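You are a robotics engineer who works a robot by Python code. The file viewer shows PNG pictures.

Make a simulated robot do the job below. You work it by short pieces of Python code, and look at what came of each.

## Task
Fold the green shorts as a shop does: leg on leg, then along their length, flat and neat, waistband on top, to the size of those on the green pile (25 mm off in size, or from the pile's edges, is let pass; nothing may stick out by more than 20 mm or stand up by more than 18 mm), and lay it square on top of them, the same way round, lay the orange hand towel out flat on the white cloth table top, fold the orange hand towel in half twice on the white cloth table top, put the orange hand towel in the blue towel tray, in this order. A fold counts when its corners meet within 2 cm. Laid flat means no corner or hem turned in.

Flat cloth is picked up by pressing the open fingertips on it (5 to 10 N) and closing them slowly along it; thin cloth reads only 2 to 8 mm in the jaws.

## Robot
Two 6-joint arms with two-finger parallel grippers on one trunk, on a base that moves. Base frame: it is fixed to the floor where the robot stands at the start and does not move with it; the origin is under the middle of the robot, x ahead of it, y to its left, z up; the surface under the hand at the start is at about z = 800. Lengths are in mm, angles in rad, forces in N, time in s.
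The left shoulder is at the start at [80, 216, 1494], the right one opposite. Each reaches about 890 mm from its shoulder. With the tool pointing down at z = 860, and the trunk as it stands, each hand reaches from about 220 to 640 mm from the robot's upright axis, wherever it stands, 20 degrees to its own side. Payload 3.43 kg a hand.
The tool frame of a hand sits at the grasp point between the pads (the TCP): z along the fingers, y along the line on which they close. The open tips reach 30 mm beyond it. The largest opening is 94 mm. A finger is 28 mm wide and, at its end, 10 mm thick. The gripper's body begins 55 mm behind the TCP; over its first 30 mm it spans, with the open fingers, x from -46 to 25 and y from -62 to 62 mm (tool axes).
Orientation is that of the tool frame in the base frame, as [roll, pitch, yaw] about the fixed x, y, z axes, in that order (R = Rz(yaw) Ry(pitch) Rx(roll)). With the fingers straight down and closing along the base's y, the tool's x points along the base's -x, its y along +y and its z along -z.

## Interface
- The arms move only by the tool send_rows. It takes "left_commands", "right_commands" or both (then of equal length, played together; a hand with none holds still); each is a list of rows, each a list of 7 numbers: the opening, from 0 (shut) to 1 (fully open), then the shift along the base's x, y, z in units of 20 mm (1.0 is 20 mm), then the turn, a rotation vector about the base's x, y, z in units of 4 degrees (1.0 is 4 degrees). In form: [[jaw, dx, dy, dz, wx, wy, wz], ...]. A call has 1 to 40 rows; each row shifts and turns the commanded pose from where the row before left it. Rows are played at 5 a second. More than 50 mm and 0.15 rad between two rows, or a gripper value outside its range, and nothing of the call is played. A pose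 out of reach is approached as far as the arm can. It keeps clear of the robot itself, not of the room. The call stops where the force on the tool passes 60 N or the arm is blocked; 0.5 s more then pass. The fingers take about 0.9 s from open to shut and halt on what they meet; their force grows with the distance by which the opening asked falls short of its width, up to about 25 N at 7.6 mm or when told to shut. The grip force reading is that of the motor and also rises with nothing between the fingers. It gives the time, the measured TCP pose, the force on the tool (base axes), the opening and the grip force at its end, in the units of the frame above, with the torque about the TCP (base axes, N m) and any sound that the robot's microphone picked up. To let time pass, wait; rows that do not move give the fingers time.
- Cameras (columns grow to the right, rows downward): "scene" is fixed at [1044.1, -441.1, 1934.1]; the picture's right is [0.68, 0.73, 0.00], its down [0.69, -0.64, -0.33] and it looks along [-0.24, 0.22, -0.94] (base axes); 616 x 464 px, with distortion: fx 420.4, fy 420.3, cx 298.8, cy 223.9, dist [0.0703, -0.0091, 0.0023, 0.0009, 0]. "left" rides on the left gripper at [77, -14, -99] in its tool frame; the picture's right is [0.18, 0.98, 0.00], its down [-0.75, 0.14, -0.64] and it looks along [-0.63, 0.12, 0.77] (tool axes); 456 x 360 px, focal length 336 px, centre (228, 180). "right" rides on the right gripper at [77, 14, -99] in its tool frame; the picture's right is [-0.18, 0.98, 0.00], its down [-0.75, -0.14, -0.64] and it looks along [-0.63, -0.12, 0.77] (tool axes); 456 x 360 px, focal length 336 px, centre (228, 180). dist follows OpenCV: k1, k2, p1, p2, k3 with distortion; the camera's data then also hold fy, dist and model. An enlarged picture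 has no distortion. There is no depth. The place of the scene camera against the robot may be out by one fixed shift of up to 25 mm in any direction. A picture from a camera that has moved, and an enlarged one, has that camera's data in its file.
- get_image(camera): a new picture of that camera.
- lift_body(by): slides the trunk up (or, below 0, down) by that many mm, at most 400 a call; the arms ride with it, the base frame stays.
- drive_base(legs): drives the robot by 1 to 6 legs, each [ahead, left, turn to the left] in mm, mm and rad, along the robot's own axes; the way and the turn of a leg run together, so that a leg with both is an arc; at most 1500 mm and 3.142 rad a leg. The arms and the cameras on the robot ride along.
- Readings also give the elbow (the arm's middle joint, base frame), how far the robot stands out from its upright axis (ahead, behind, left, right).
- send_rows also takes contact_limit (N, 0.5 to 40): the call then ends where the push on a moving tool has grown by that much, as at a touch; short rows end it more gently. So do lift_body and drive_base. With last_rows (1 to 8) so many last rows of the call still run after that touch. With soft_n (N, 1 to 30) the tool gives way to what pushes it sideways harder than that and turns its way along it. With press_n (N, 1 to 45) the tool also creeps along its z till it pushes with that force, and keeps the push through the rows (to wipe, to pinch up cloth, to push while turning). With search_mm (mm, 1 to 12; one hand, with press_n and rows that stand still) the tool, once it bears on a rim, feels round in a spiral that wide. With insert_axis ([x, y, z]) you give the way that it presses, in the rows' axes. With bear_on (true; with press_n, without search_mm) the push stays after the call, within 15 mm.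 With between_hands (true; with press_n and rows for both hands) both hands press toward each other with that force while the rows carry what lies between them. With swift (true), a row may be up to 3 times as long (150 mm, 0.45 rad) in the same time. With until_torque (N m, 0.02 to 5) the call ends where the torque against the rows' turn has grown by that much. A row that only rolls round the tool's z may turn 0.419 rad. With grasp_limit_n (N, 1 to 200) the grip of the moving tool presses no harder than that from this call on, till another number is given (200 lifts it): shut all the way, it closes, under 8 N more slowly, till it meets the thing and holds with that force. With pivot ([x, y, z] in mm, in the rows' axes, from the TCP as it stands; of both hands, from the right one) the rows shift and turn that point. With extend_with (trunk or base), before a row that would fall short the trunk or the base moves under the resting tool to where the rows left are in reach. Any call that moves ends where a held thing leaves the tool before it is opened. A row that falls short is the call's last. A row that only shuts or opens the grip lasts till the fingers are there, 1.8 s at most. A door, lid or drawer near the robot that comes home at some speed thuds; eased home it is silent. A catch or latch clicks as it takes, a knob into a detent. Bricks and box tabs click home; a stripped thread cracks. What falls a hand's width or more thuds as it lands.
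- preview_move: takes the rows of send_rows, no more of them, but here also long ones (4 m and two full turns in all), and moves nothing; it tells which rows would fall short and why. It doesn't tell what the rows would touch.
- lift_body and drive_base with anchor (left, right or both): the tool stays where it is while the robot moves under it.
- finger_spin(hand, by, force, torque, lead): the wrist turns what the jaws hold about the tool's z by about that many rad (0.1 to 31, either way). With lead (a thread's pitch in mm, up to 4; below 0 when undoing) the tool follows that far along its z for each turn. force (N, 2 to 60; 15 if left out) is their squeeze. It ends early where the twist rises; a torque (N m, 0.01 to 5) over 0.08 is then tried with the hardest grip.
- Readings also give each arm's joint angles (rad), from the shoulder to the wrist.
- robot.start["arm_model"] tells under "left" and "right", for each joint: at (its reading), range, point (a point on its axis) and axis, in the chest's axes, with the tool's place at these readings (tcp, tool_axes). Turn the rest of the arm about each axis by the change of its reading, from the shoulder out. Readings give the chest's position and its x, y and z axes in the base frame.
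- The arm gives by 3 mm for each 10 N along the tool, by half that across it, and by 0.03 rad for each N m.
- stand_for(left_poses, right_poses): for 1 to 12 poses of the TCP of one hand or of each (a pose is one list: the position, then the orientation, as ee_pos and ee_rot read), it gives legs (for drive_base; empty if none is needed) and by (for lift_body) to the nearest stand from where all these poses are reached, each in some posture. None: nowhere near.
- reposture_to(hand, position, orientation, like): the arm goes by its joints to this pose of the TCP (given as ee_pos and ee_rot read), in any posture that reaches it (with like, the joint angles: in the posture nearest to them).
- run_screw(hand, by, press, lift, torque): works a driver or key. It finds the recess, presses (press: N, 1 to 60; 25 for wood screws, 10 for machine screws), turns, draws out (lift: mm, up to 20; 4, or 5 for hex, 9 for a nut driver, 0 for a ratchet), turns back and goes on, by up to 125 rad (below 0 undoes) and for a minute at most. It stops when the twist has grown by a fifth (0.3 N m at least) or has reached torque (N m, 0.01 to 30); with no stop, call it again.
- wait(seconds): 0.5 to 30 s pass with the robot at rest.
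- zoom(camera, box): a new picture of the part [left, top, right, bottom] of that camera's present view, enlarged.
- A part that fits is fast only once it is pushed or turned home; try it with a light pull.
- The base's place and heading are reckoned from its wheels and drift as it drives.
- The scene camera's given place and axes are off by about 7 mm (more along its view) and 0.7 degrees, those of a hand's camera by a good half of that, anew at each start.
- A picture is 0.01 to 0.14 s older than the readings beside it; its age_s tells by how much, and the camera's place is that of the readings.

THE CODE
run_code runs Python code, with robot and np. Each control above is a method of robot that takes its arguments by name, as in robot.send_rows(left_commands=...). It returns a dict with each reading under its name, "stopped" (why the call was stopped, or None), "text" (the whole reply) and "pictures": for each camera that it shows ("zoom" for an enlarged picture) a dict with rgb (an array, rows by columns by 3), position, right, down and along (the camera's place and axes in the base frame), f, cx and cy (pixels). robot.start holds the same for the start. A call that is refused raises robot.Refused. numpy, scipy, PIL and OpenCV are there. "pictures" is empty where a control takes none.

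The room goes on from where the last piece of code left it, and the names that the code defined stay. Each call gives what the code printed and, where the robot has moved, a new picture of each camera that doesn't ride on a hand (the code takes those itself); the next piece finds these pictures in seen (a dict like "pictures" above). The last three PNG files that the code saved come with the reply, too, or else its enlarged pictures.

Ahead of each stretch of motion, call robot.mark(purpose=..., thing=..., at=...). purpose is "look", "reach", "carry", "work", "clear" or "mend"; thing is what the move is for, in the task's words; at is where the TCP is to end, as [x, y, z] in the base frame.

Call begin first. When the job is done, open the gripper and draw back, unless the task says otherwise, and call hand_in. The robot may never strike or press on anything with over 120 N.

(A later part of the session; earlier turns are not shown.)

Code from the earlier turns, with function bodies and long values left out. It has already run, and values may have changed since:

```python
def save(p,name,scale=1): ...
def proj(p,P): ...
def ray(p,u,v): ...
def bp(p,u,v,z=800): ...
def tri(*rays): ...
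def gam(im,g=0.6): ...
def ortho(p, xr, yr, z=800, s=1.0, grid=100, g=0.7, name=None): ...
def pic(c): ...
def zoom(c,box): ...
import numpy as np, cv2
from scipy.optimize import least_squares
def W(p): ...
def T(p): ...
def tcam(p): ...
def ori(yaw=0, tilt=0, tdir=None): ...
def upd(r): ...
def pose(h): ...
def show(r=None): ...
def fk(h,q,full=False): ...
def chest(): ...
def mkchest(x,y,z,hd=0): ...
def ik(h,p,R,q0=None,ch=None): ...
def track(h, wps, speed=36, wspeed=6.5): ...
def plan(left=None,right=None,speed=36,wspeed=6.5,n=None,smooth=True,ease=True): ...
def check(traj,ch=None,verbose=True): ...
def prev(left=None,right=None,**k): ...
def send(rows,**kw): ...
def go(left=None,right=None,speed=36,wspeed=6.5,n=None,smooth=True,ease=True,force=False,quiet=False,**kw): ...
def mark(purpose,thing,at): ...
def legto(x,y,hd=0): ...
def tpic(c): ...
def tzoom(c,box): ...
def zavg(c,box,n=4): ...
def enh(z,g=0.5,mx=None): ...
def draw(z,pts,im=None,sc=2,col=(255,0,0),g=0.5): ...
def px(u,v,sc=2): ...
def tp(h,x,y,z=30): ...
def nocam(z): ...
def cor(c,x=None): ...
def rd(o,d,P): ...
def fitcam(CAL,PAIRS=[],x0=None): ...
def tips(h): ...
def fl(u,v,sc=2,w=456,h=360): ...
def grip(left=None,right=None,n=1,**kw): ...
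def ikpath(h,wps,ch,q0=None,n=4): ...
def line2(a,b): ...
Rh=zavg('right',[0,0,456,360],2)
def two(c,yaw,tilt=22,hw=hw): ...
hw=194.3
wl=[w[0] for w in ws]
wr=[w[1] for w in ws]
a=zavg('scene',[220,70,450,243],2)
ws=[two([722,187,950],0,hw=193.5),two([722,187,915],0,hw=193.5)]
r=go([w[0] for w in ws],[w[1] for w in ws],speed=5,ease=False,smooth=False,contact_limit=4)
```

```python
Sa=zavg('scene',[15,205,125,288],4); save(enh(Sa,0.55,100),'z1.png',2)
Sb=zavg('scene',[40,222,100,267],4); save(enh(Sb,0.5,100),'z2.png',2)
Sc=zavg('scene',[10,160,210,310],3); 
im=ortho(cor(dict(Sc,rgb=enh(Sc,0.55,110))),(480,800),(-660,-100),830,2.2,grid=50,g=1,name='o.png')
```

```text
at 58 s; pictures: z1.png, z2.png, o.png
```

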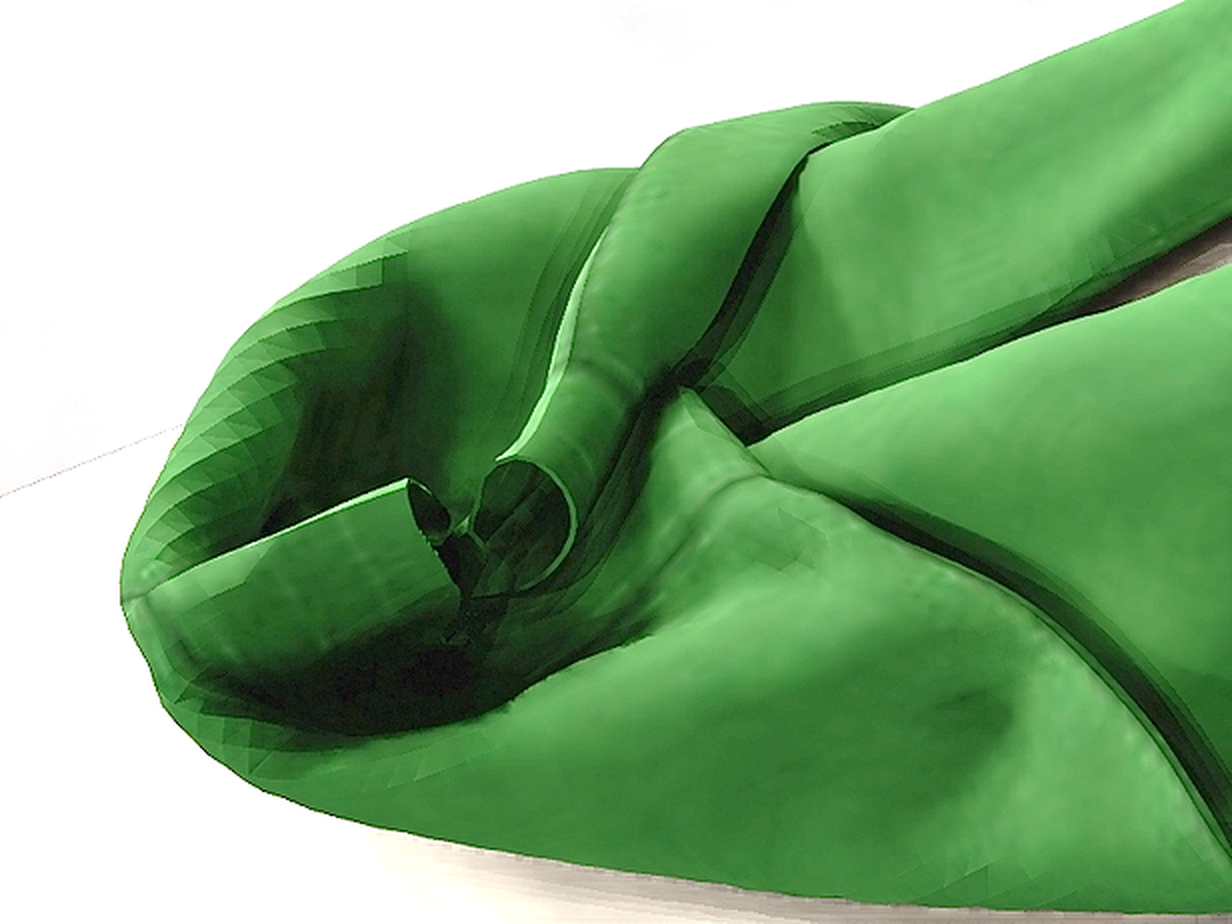

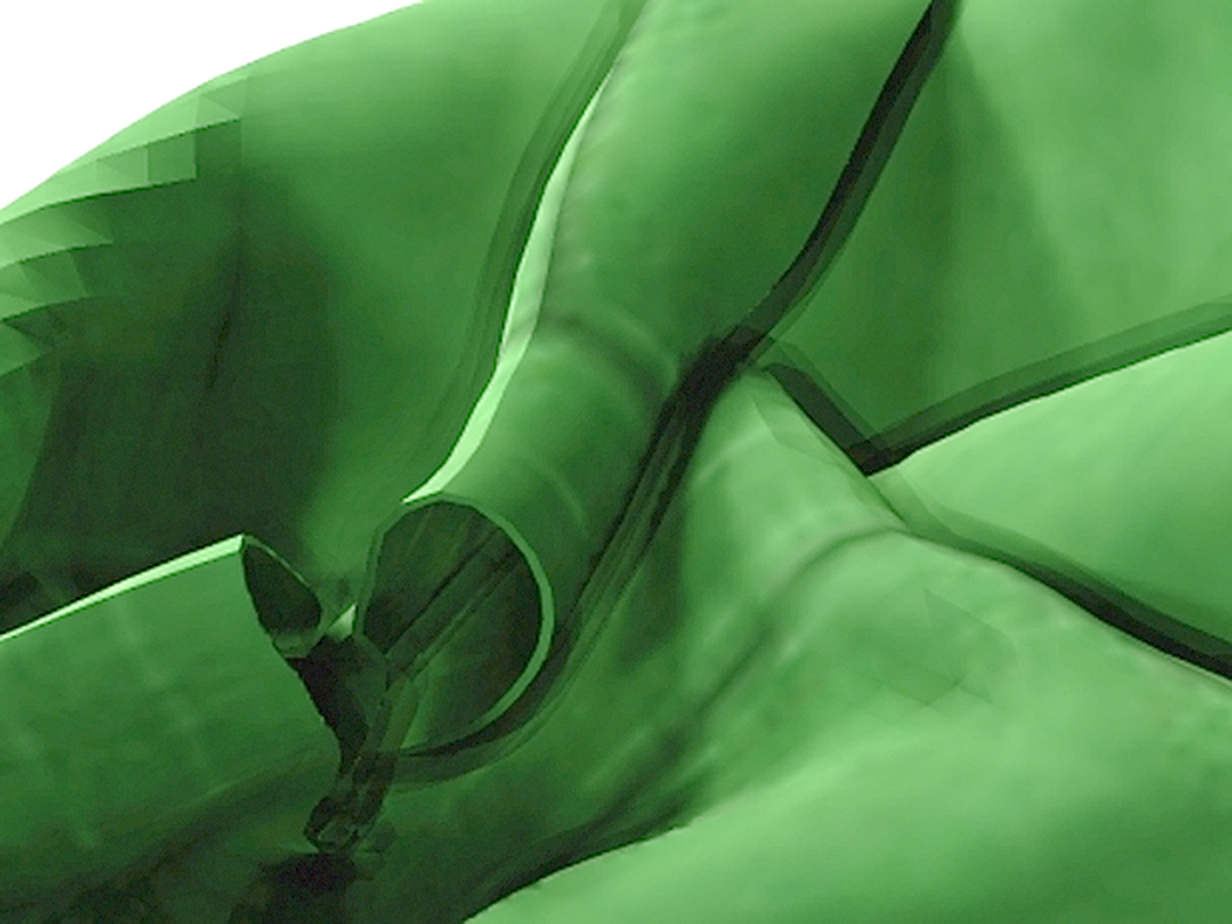

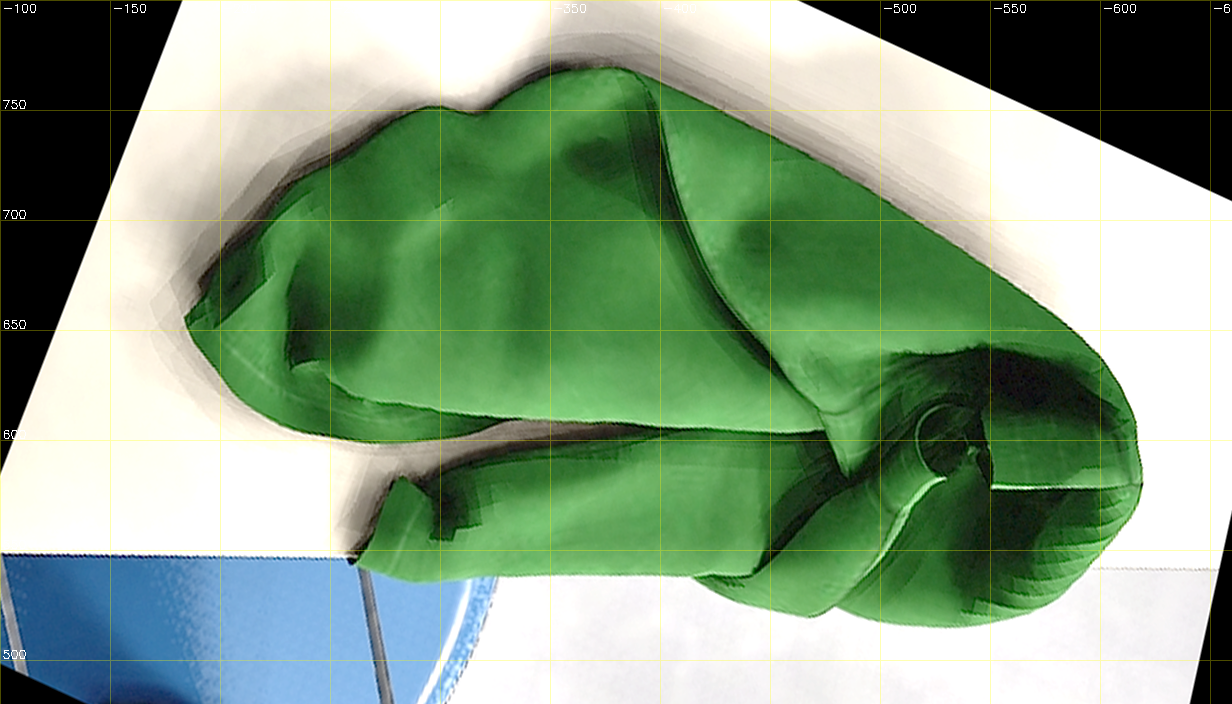

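```python
pl,Rl=pose('left'); pr,Rr=pose('right')
mark('clear','blue towel tray',[700,200,1020])
go([(pl+[0,0,-2.5],None,0),(pl+[0,0,-2.5],None,0.35)],[(pr+[0,0,-2.5],None,0),(pr+[0,0,-2.5],None,0.35)],n=4,ease=False)
TRAYB=dict(left=pose('left')[0],right=pose('right')[0])
a=zavg('scene',[220,70,450,243],2); save(enh(a,0.5),'z2.png',2); TB0=a
go([(pl+[-15,0,70],None,0.35),([690,60,1030],ori(-30,15),0.5)],[(pr+[-15,0,70],None,0.35),([640,-330,1010],ori(-30,5),0.55)])
mark('reach','green shorts',[600,-510,870])
r=upd(robot.drive_base(legs=[legto(155,-330,0)])); show(r)
Rh=zavg('right',[0,0,456,360],2); save(enh(Rh,0.5)[::-1,::-1],'z1.png',2)
```

```text
left [720.6 378.1 936.7] z [ 0.37  0.01 -0.93] yaw 0.2 w 32.6 gf 0.1 F [-0.8  0.1 -0.3] q [0.77, 0.436, 0.0, 1.459, 0.262, -1.607, -0.717]
right [721.2  -9.5 935.4] z [ 0.37 -0.   -0.93] yaw 0.2 w 32.8 gf 0.0 F [0.2 0.4 0.1] q [-0.827, 0.532, 0.0, 1.297, -0.279, -1.567, 0.785]
base [ 209. -189.] 0.1 chest z 1373.6 t 59.2
left n 13 maxerr 23.8 at 13 qend [ 0.16  0.15  0.    2.17  0.19 -2.01 -0.56] maxdq 0.09
right n 13 maxerr 43.8 at 13 qend [-0.23  0.03  0.    2.23 -0.07 -2.01  0.71] maxdq 0.1
Traceback (most recent call last):
  File "code29", line 7, in <module>
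    go([(pl+[-15,0,70],None,0.35),([690,60,1030],ori(-30,15),0.5)],[(pr+[-15,0,70],None,0.35),([640,-330,1010],ori(-30,5),0.55)])
    ~~^^^^^^^^^^^^^^^^^^^^^^^^^^^^^^^^^^^^^^^^^^^^^^^^^^^^^^^^^^^^^^^^^^^^^^^^^^^^^^^^^^^^^^^^^^^^^^^^^^^^^^^^^^^^^^^^^^^^^^^^^^^
RuntimeError: not reachable; nothing moved
at 59 s; pictures: scene, z2.png
```

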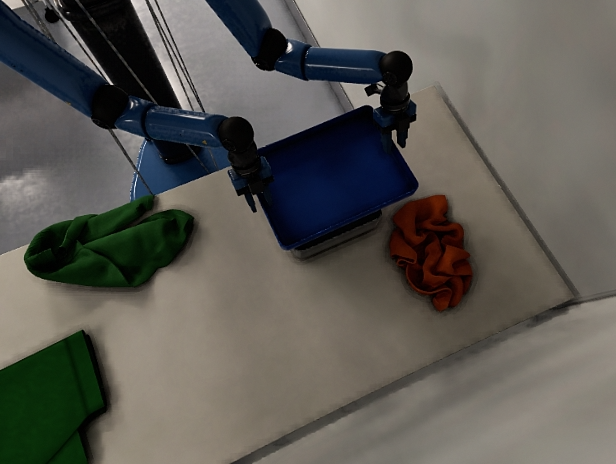

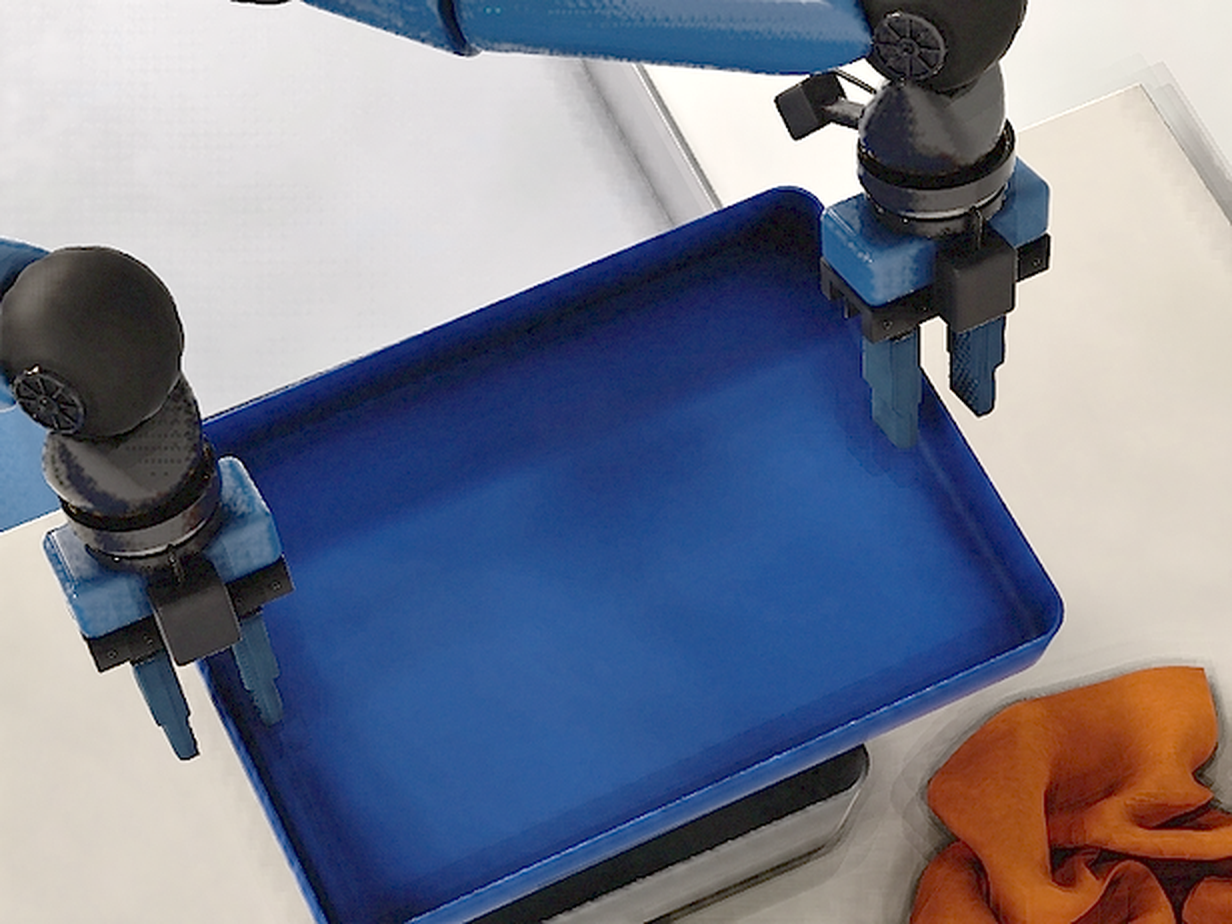

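```python
mark('clear','blue towel tray',[720,378,1057])
r=upd(robot.lift_body(by=120))
mark('reach','green shorts',[600,-510,870])
go([([700,40,1040],ori(-30,5),0.5)],[([630,-350,990],ori(-38,0),0.6)])
r=upd(robot.drive_base(legs=[legto(155,-330,0)])); show(r)
Rh=zavg('right',[0,0,456,360],2); save(enh(Rh,0.5)[::-1,::-1],'z1.png',2)
zl=zavg('scene',[10,170,150,275],2); save(draw(cor(zl),tips('right')),'z2.png')
```

```text
left [ 699.9   37.  1038.3] z [ 0.08 -0.04 -1.  ] yaw -29.9 w 49.9 gf 0.0 F [-0.4 -0.   0.8] q [0.038, 0.168, 0.0, 1.843, 0.047, -1.934, -0.543]
right [ 631.  -351.1  992.2] z [ 0.    0.01 -1.  ] yaw -38.2 w 56.4 gf 0.0 F [ 0.6 -0.2 -0.9] q [-0.14, -0.002, 0.0, 1.901, 0.005, -1.895, 0.81]
base [ 209. -188.] 0.1 chest z 1493.6 t 64.3
left [ 645.9 -108.  1039.8] z [ 0.08 -0.04 -1.  ] yaw -30.0 w 46.7 gf 0.1 F [ 0.1  0.  -0.1] q [0.038, 0.168, 0.0, 1.843, 0.047, -1.936, -0.543]
right [ 574.  -496.5  993.4] z [ 0.    0.01 -1.  ] yaw -38.4 w 56.4 gf 0.0 F [-0.   0.3  1.1] q [-0.14, -0.002, 0.0, 1.901, 0.005, -1.895, 0.81]
base [ 150. -328.] -0.5 chest z 1493.5 t 66.5
at 66 s; pictures: scene, z1.png, z2.png
```

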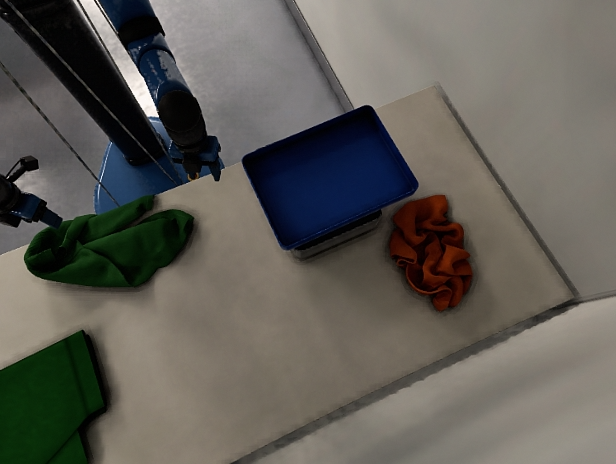

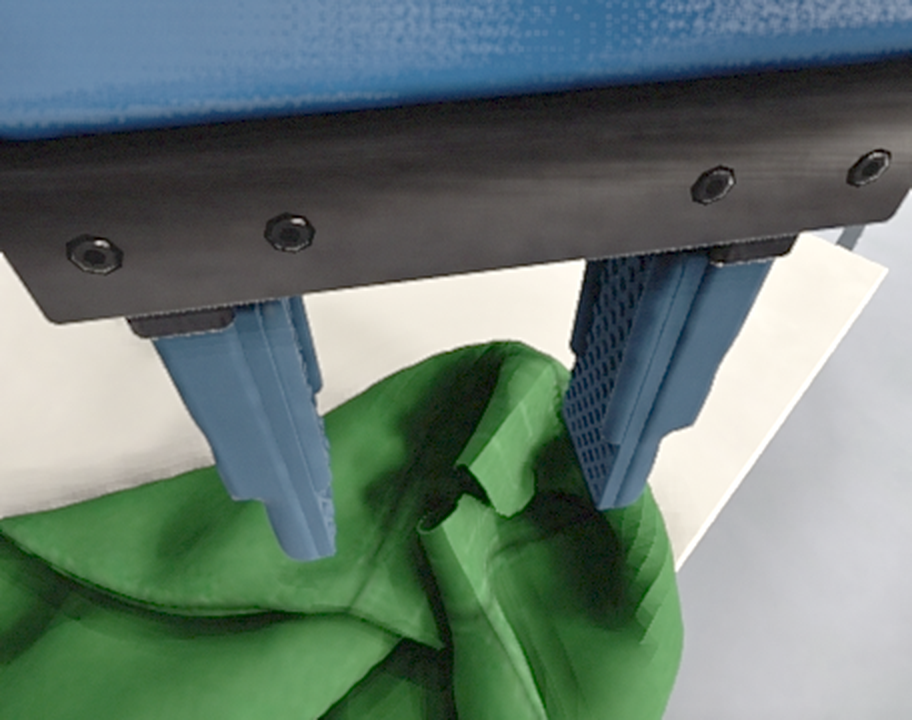

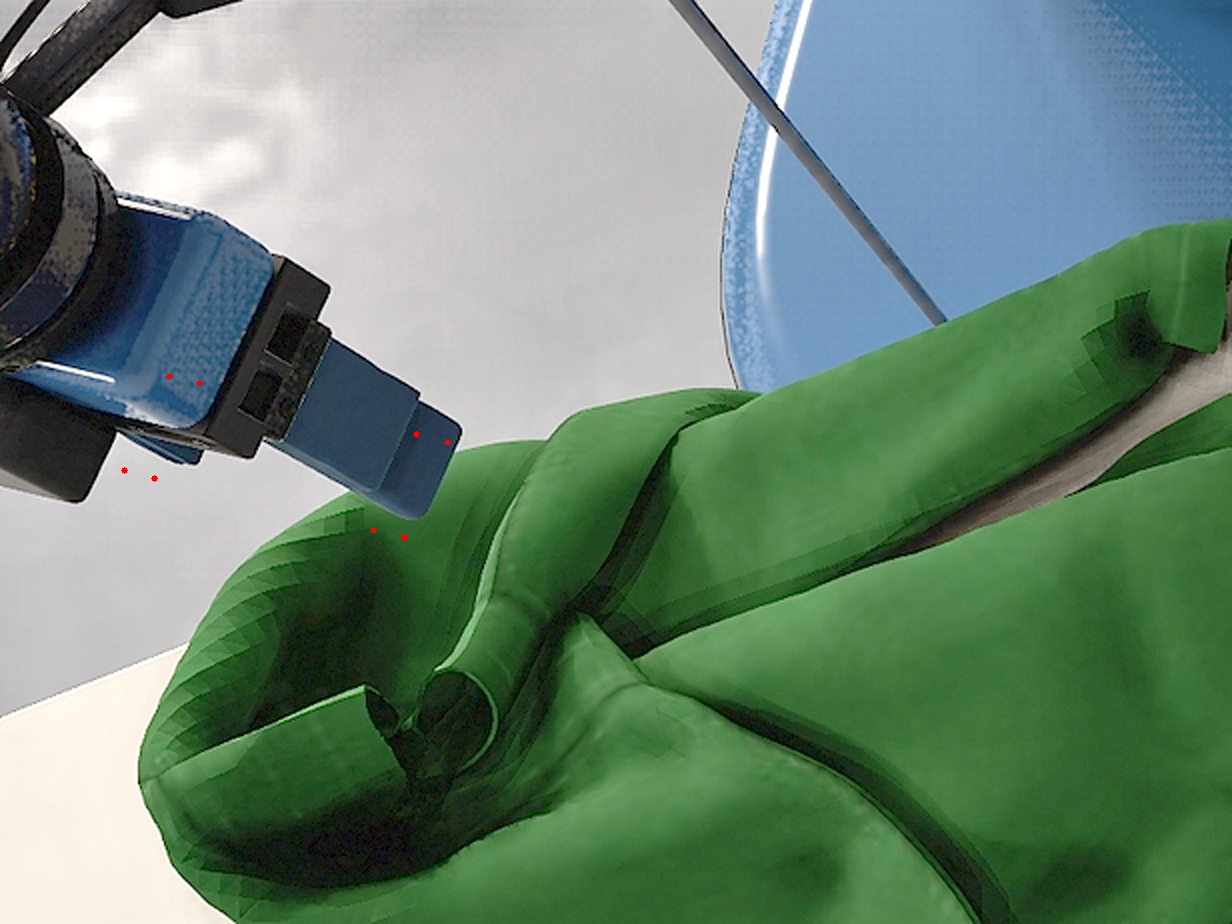

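```python
def toolcam(h,c):
    p,R=pose(h); q=nocam(c); q['position']=R.T@(c['position']-p)
    for k in('right','down','along'): q[k]=R.T@c[k]
    return q
cr=toolcam('right',Rh); cl=toolcam('left',tpic('left'))
print(cr,cl)
def fith(c,obs):
    def f(x):
        q=dict(c); q['position']=c['position']+x
        return np.r_[np.concatenate([proj(q,P)-np.array(uv) for P,uv in obs]),x/10]
    s=least_squares(f,np.zeros(3)); print(s.x.round(1),s.fun.round(1)); return s.x
for zt_ in (30,):
    HR=fith(cr,[([14,-47,zt_],px(233,226)),([-14,-47,zt_],px(275,320)),([14,47,zt_],px(668,152)),([-14,47,zt_],px(667,265)),([14,28.2,zt_],fl(335,555)),([14,-28.2,zt_],fl(600,508)),([-14,-28.2,zt_],fl(563,410))])
    HL=fith(cl,[([14,-46.9,zt_],px(213,158)),([-14,-46.9,zt_],px(218,272)),([14,46.9,zt_],px(682,240)),([-14,46.9,zt_],px(637,337)),([14,28.4,zt_],fl(318,493)),([-14,28.4,zt_],fl(352,385)),([14,-28.4,zt_],fl(603,545))])
Rz=zavg('right',[130,20,330,178],4); save(enh(Rz,0.55,150)[::-1,::-1],'z1.png',2)
```

```text
{'position': array([ 78.2988405 ,  16.38195809, -98.72843069]), 'right': array([-1.85164229e-01,  9.82725469e-01, -1.14147023e-05]), 'down': array([-0.75314563, -0.14197935, -0.642506  ]), 'along': array([-0.63138279, -0.11900004,  0.76631508]), 'f': 336.1, 'cx': 228.0, 'cy': 180.0, 'age_s': 0.047} {'position': array([  77.69150217,  -18.11878038, -100.80203514]), 'right': array([ 1.82954856e-01,  9.83096347e-01, -1.82429134e-04]), 'down': array([-0.75306097,  0.14000786, -0.64286996]), 'along': array([-0.63198549,  0.11765977,  0.76595315]), 'f': 336.1, 'cx': 228.0, 'cy': 180.0, 'age_s': 0.041}
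[-2.6 -1.4 -3.8] [-0.8 -0.7  0.7  2.3 -0.4 -2.1 -0.7 -0.5 -0.8  0.1  1.1 -0.4  1.   2.1
 -0.3 -0.1 -0.4]
[-4.1  7.   9. ] [-0.4 -0.7  0.2  3.9 -0.1 -1.5 -1.5  2.6  1.1 -1.9 -1.1 -1.7  1.6 -0.2
 -0.4  0.7  0.9]
at 66 s; pictures: z1.png
```

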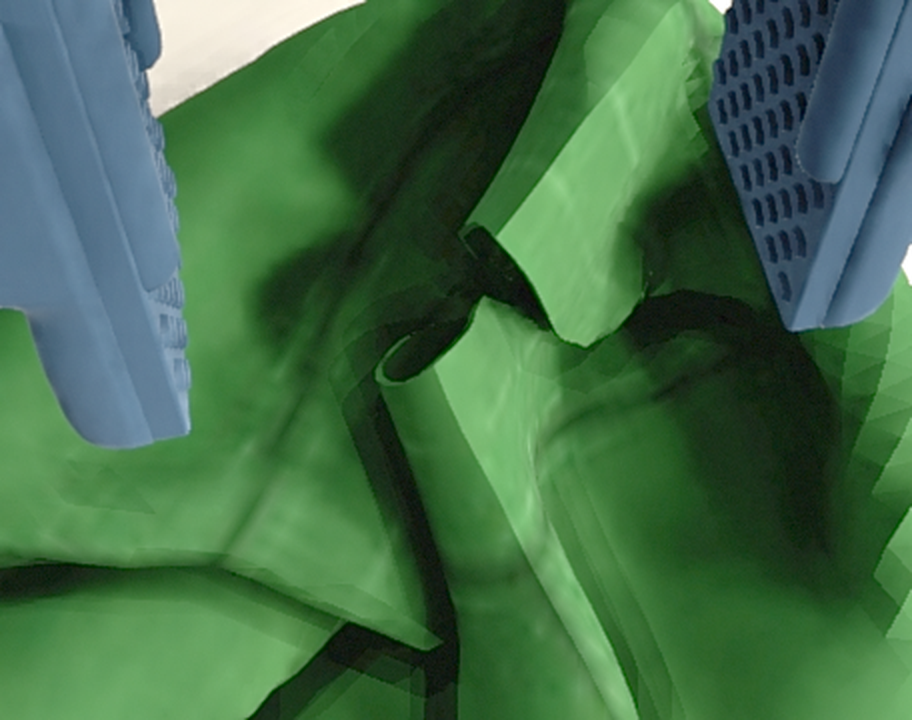

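```python
HC={'left':HL,'right':HR}
def hcor(h,c):
    q=dict(c); q['position']=c['position']+pose(h)[1]@HC[h]; return q
def hz(h,box=(0,0,456,360),n=2): return hcor(h,zavg(h,box,n))
DR=np.zeros(3)   # scene -> reckoned frame shift at this stand
def sc(c):
    q=cor(c); q['position']=q['position']+DR; return q
def sz(box,n=2): return sc(zavg('scene',box,n))
DR=np.array([5.,-2,0])
Rzc=hcor('right',Rz); Sbc=sc(Sb)
for name,a,b in[('A tip',(437,367),(403,500)),('A junction',(550,560),(535,322)),('B tip',(438,643),(760,365)),('B junction',(225,565),(905,530)),('C tip',(492,230),(243,540))]:
    X,e=tri(ray(Rzc,*fl(*a)),ray(Sbc,*px(*b))); print(name,X.round(0),e)
Rhc=hcor('right',Rh)
print('table corner',bp(Rhc,*fl(887,270)),bp(Rhc,*fl(680,568)), bp(sc(zl),*px(0,717)),bp(sc(zl),*px(185,645)))
```

```text
A tip [ 603. -520.  860.] [0.8, 0.8]
A junction [ 574. -512.  834.] [3.7, 3.7]
B tip [ 583. -494.  816.] [3.6, 3.6]
B junction [ 618. -478.  826.] [2.8, 2.8]
C tip [ 607. -536.  876.] [3.4, 3.4]
table corner [ 525.02989383 -858.22864974  800.        ] [ 527.97724585 -596.21714146  800.        ] [ 530.79267009 -670.3135255   800.        ] [ 531.87948225 -612.64449699  800.        ]
at 66 s; pictures: none, as the robot has not moved
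```

```python
RA=ori(-28,22); zA=RA[:,2]
tipA=np.array([587,-511,847.])+19*zA; gA=tipA-30*zA
mark('reach','green shorts',gA)
go(right=[(gA-42*zA,RA,0.40)])
Rz=hz('right',(80,0,380,237),3); save(enh(Rz,0.55,170)[::-1,::-1],'z1.png',2)
zl=sz([15,205,115,280],2); save(draw(zl,tips('right')),'z2.png')
```

```text
left [ 645.3 -106.6 1039.3] z [ 0.08 -0.04 -1.  ] yaw -29.9 w 46.7 gf 0.1 F [ 0.1 -0.9 -0.3] q [0.038, 0.168, 0.0, 1.843, 0.047, -1.936, -0.543]
right [ 570.7 -499.4  894.7] z [ 0.33 -0.18 -0.93] yaw -28.0 w 37.2 gf 0.1 F [ 0.6 -0.6  0.2] q [-0.288, -0.188, 0.0, 1.73, -0.283, -1.271, 0.822]
base [ 150. -328.] -0.5 chest z 1492.9 t 68.7
at 69 s; pictures: scene, z1.png, z2.png
```

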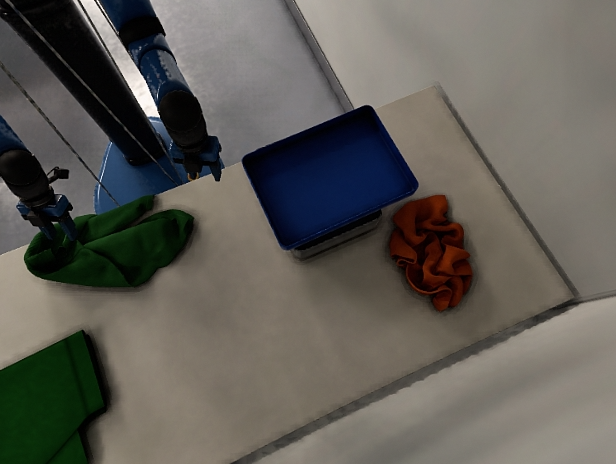

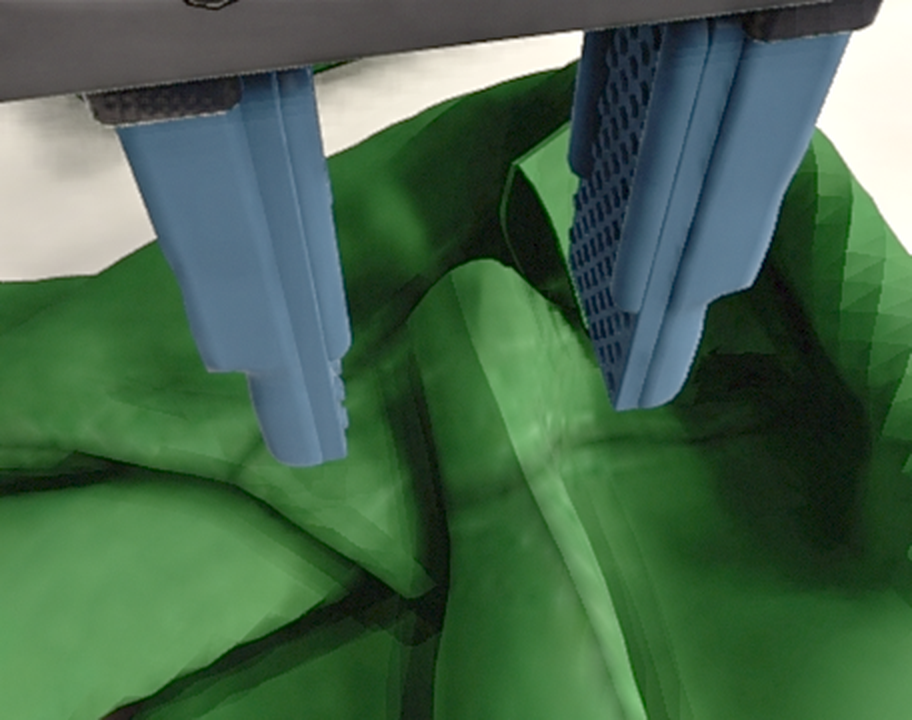

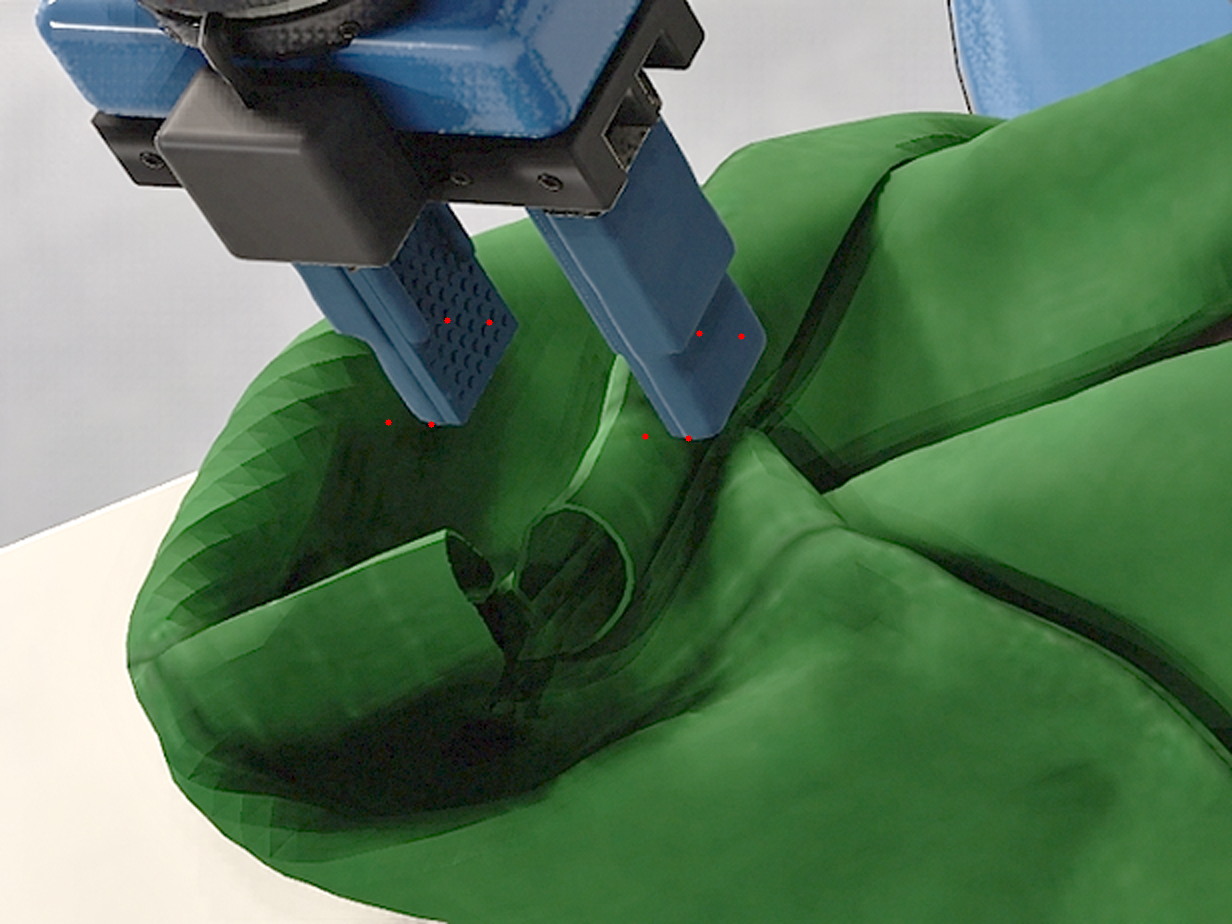

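```python
DR=np.array([3.5,-5.4,0]); Sbc=sc(Sb)
for name,a,b,c in[('A tip',(437,367),(403,500),(455,270)),('A junction',(550,560),(535,322),(530,482)),('B tip',(438,643),(760,365),(425,595)),('B junction',(225,565),(905,530),(232,480)),('C tip',(492,230),(243,540),(518,163))]:
    X,e=tri(ray(Rzc,*fl(*a)),ray(Sbc,*px(*b)),ray(Rz,*fl(*c))); print(name,X.round(0),e)
def tipsat(p,R,w): return [p+R@np.array([x,s*(w/2+t),30]) for s in(-1,1) for x in(-14,14) for t in(0,12)]
zl=sz([15,205,115,280],2)
save(draw(zl,tipsat(gA,RA,37)),'z2.png'); save(draw(Rz,tipsat(gA,RA,37))[::-1,::-1],'z1.png')
```

```text
A tip [ 603. -521.  863.] [1.0, 0.5, 0.6]
A junction [ 574. -512.  840.] [2.1, 2.7, 1.0]
B tip [ 583. -495.  820.] [1.6, 2.8, 1.2]
B junction [ 617. -479.  830.] [1.0, 1.9, 1.1]
C tip [ 606. -538.  876.] [1.6, 2.4, 1.3]
at 69 s; pictures: z2.png, z1.png
```

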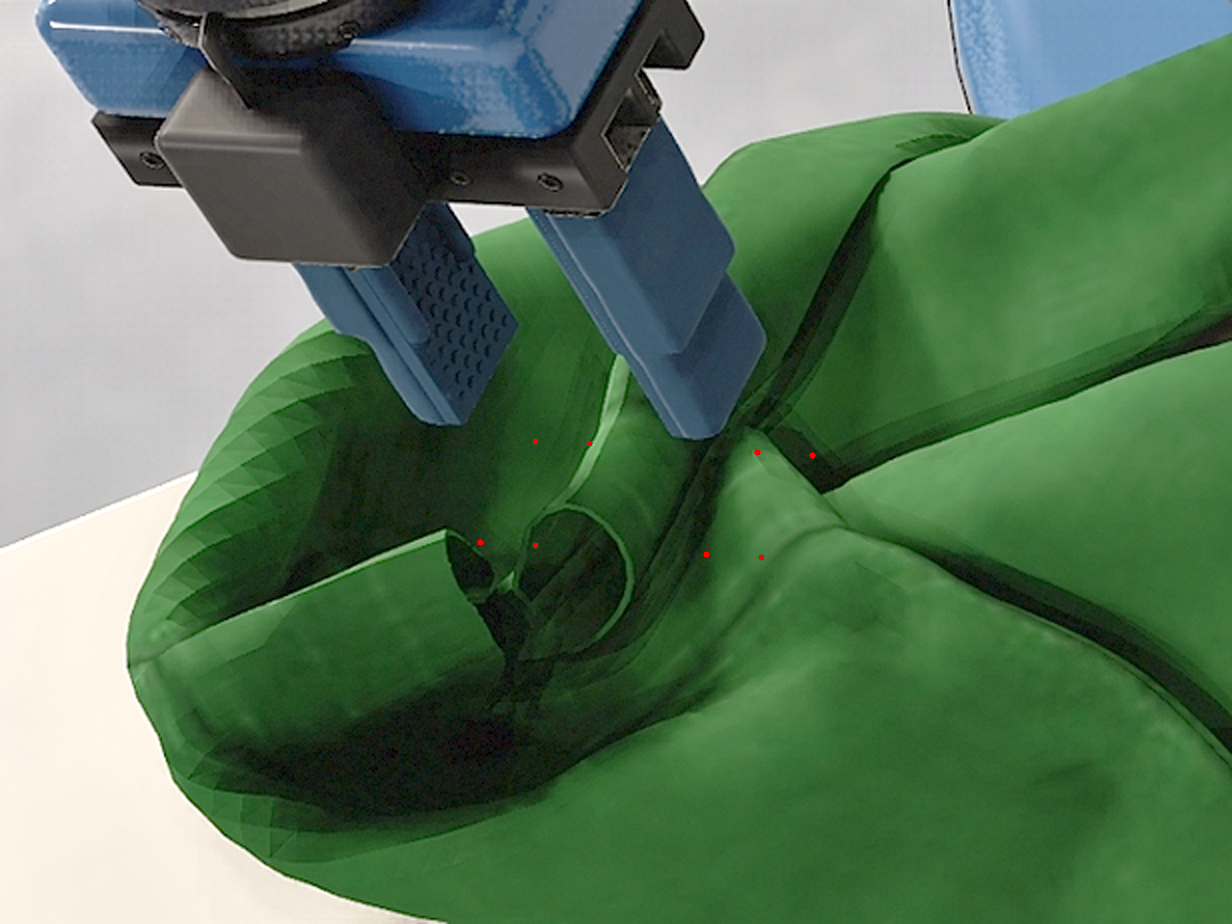

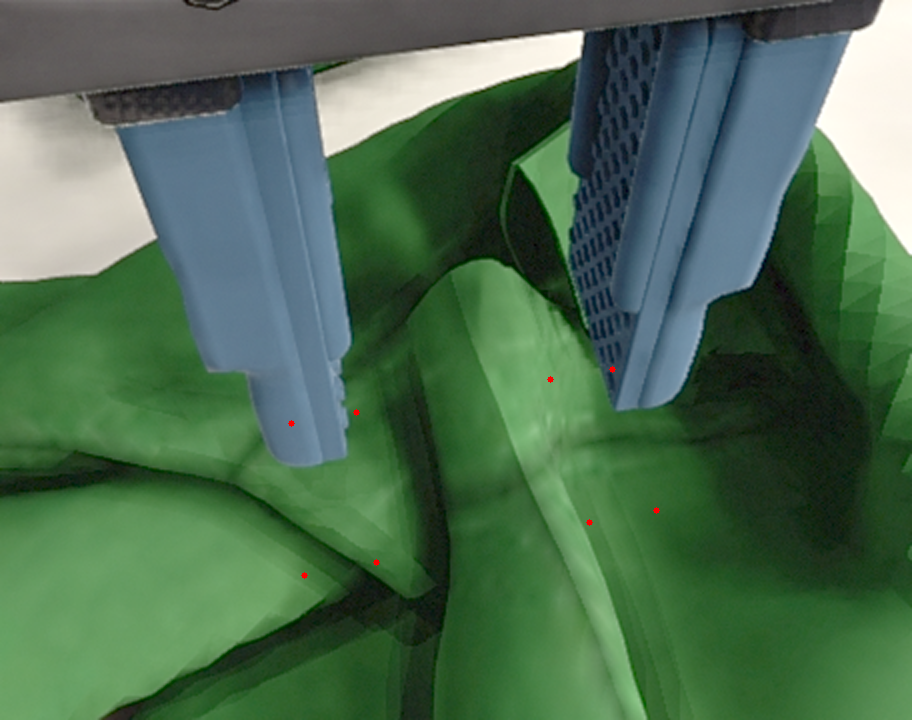

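```python
g=gA+[0,-1,4]
mark('reach','green shorts',g)
go(right=[(g,RA)],speed=16,quiet=True)
grip(right=0,n=1)
Rz=hz('right',(80,0,380,237),2); save(enh(Rz,0.55,170)[::-1,::-1],'z1.png',2)
zl=sz([15,205,115,280],2); save(draw(zl,[]),'z2.png')
```

```text
left [ 645.3 -106.6 1039.3] z [ 0.08 -0.04 -1.  ] yaw -29.9 w 46.7 gf 0.1 F [-0.   1.4  0.9] q [0.038, 0.168, 0.0, 1.843, 0.047, -1.936, -0.543]
right [ 582.7 -512.3  863. ] z [ 0.33 -0.17 -0.93] yaw -28.0 w 3.7 gf 25.2 F [-0.3 -0.1  0.4] q [-0.234, -0.145, 0.0, 1.592, -0.267, -1.166, 0.792]
base [ 150. -328.] -0.5 chest z 1492.9 t 71.0
at 71 s; pictures: scene, z1.png, z2.png
```

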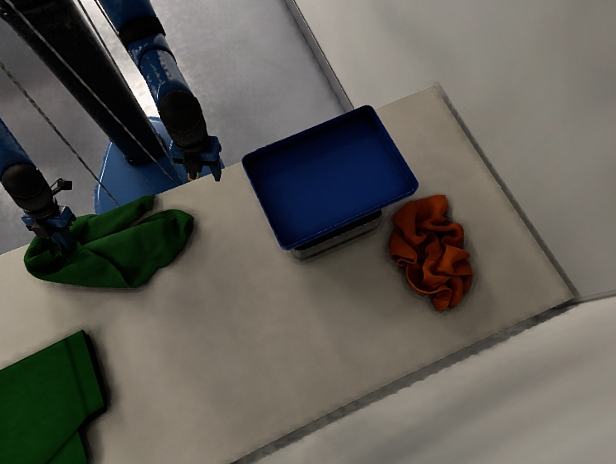

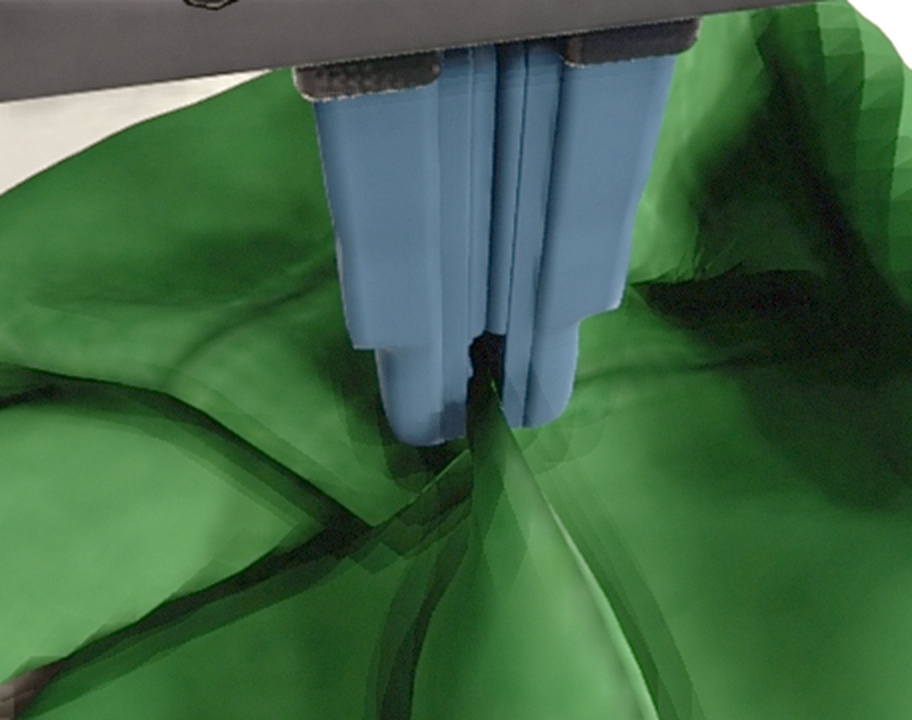

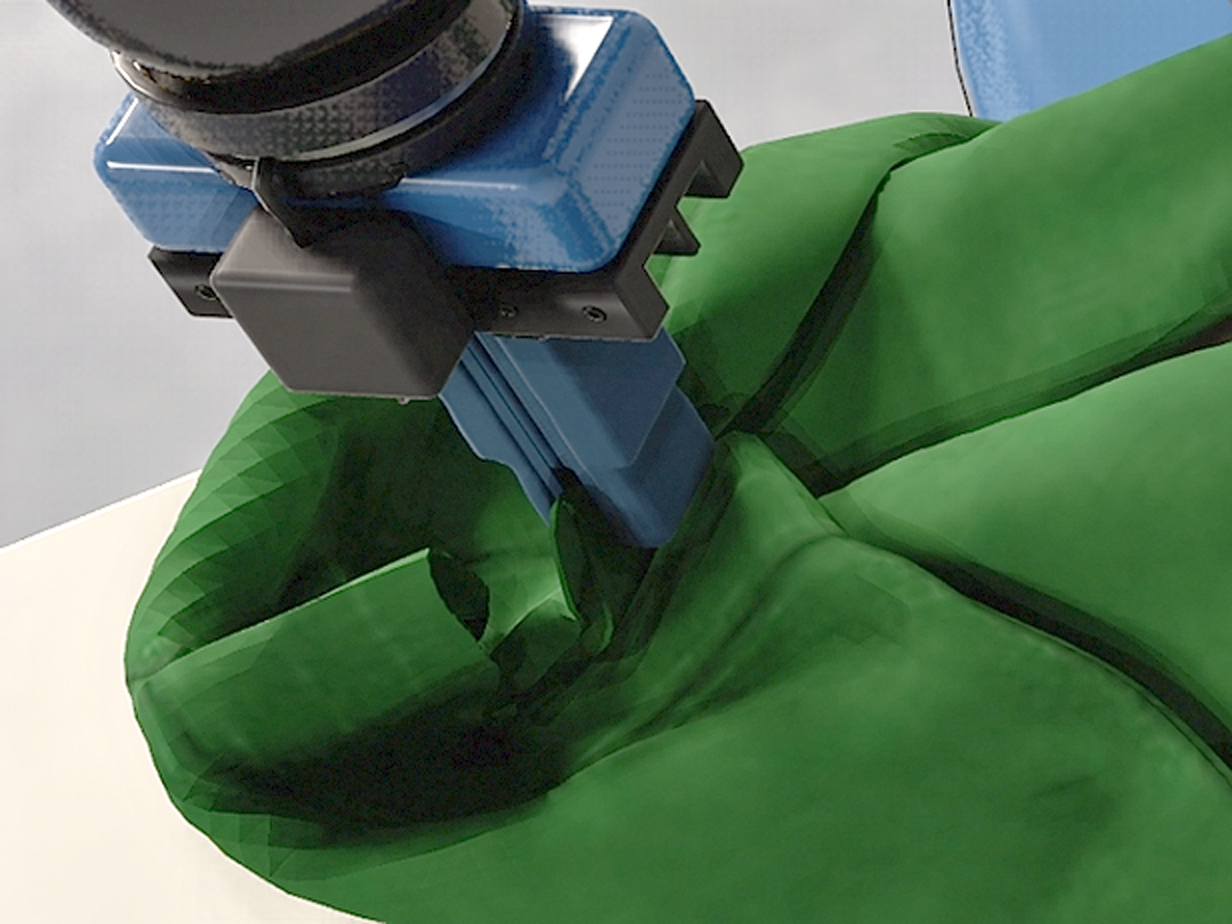

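```python
mark('work','green shorts',[560,-665,935])
wl=[([650,-200,1020],ori(-70,3),0.5),([640,-420,990],ori(-135,0),0.5)]
wr=[([565,-530,935],ori(-26,20)),([560,-665,935],ori(-20,15))]
prev(wl,wr,speed=30,wspeed=7.5)
go(wl,wr,speed=30,wspeed=7.5)
Lz=hz('left'); save(enh(Lz,0.55,170)[::-1,::-1],'z1.png',2)
zl=sz([0,190,150,303],2); save(draw(zl,tips('left')),'z2.png')
```

```text
left n 16 maxerr 0.0 at 1 qend [-0.64  0.46  0.    1.26  0.   -1.72 -1.71] maxdq 0.09
right n 16 maxerr 0.0 at 7 qend [ 0.35 -0.16  0.    1.85  0.   -1.44 -0.  ] maxdq 0.07
16 rows; every row is in reach
left [ 639.8 -418.4  989.9] z [-0.  0. -1.] yaw -135.1 w 46.7 gf 0.1 F [ 0.2  0.5 -1. ] q [-0.639, 0.454, 0.0, 1.267, 0.002, -1.723, -1.717]
right [ 559.9 -661.9  932.9] z [ 0.24 -0.1  -0.97] yaw -20.2 w 3.7 gf 25.1 F [-0.   0.4  0. ] q [0.333, -0.161, 0.0, 1.854, -0.012, -1.429, 0.016]
base [ 150. -328.] -0.5 chest z 1492.9 t 74.9
at 76 s; pictures: scene, z1.png, z2.png
```

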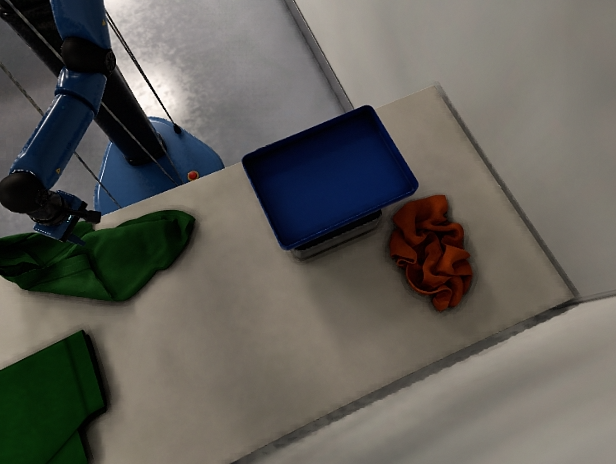

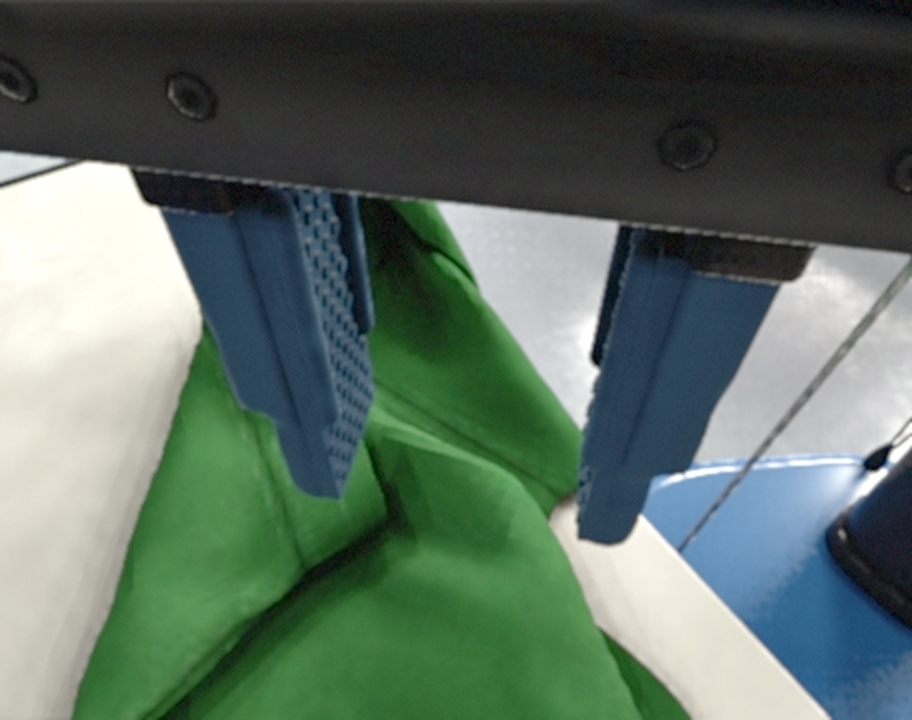

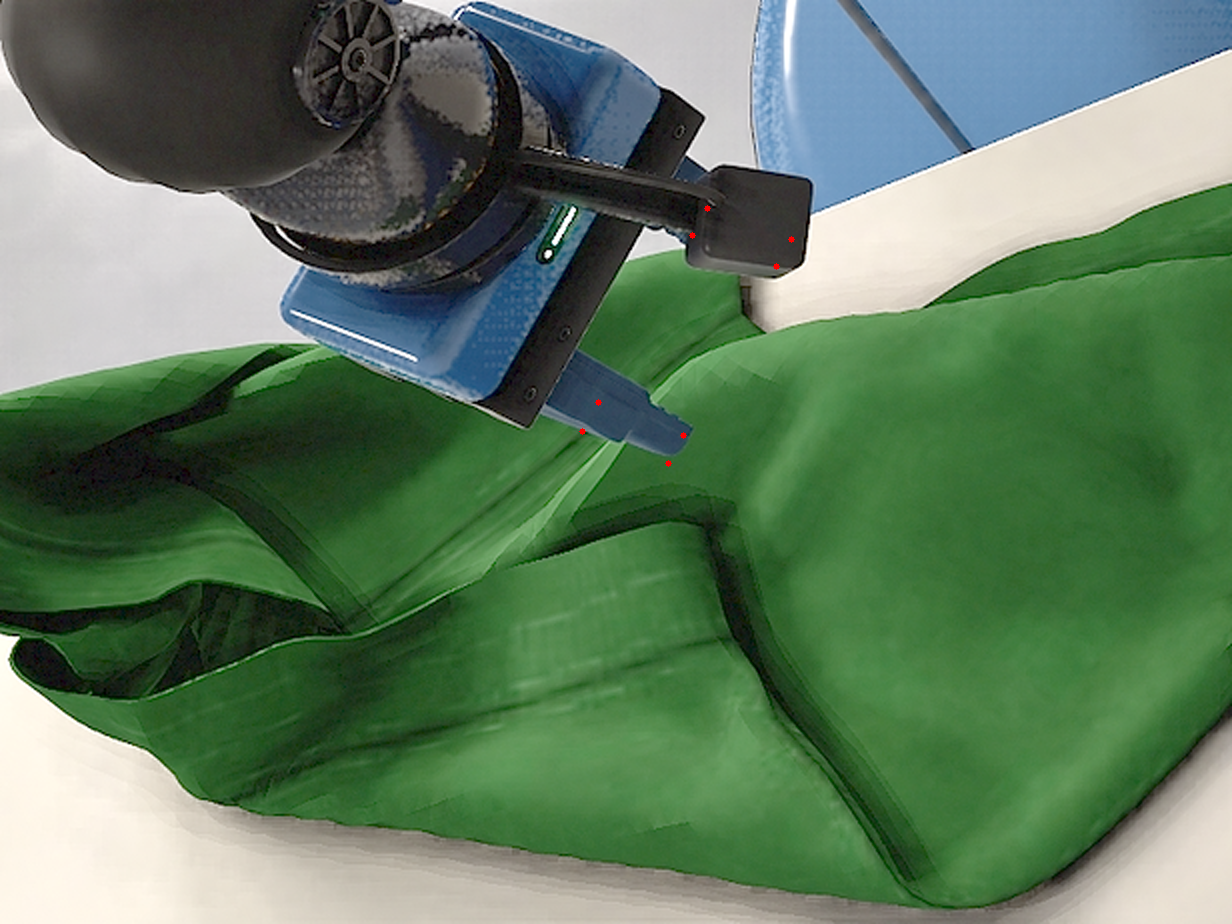

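```python
Lzz=hz('left',(150,0,400,197),4); save(enh(Lzz,0.6,130)[::-1,::-1],'z1.png',2)
zz=sz([55,235,135,295],4); save(enh(zz,0.6,90),'z2.png',2)
for name,a,b in[('B tip',(388,517),(712,528)),('B junction',(305,568),(735,640))]:
    X,e=tri(ray(Lz,*fl(*a)),ray(zl,*px(*b))); print(name,X.round(0),e)
Rz=hz('right'); save(enh(Rz,0.55,170)[::-1,::-1],'z3.png',2)
```

```text
B tip [ 637. -478.  828.] [3.7, 3.7]
B junction [ 673. -484.  818.] [2.4, 2.4]
at 77 s; pictures: z1.png, z2.png, z3.png
```

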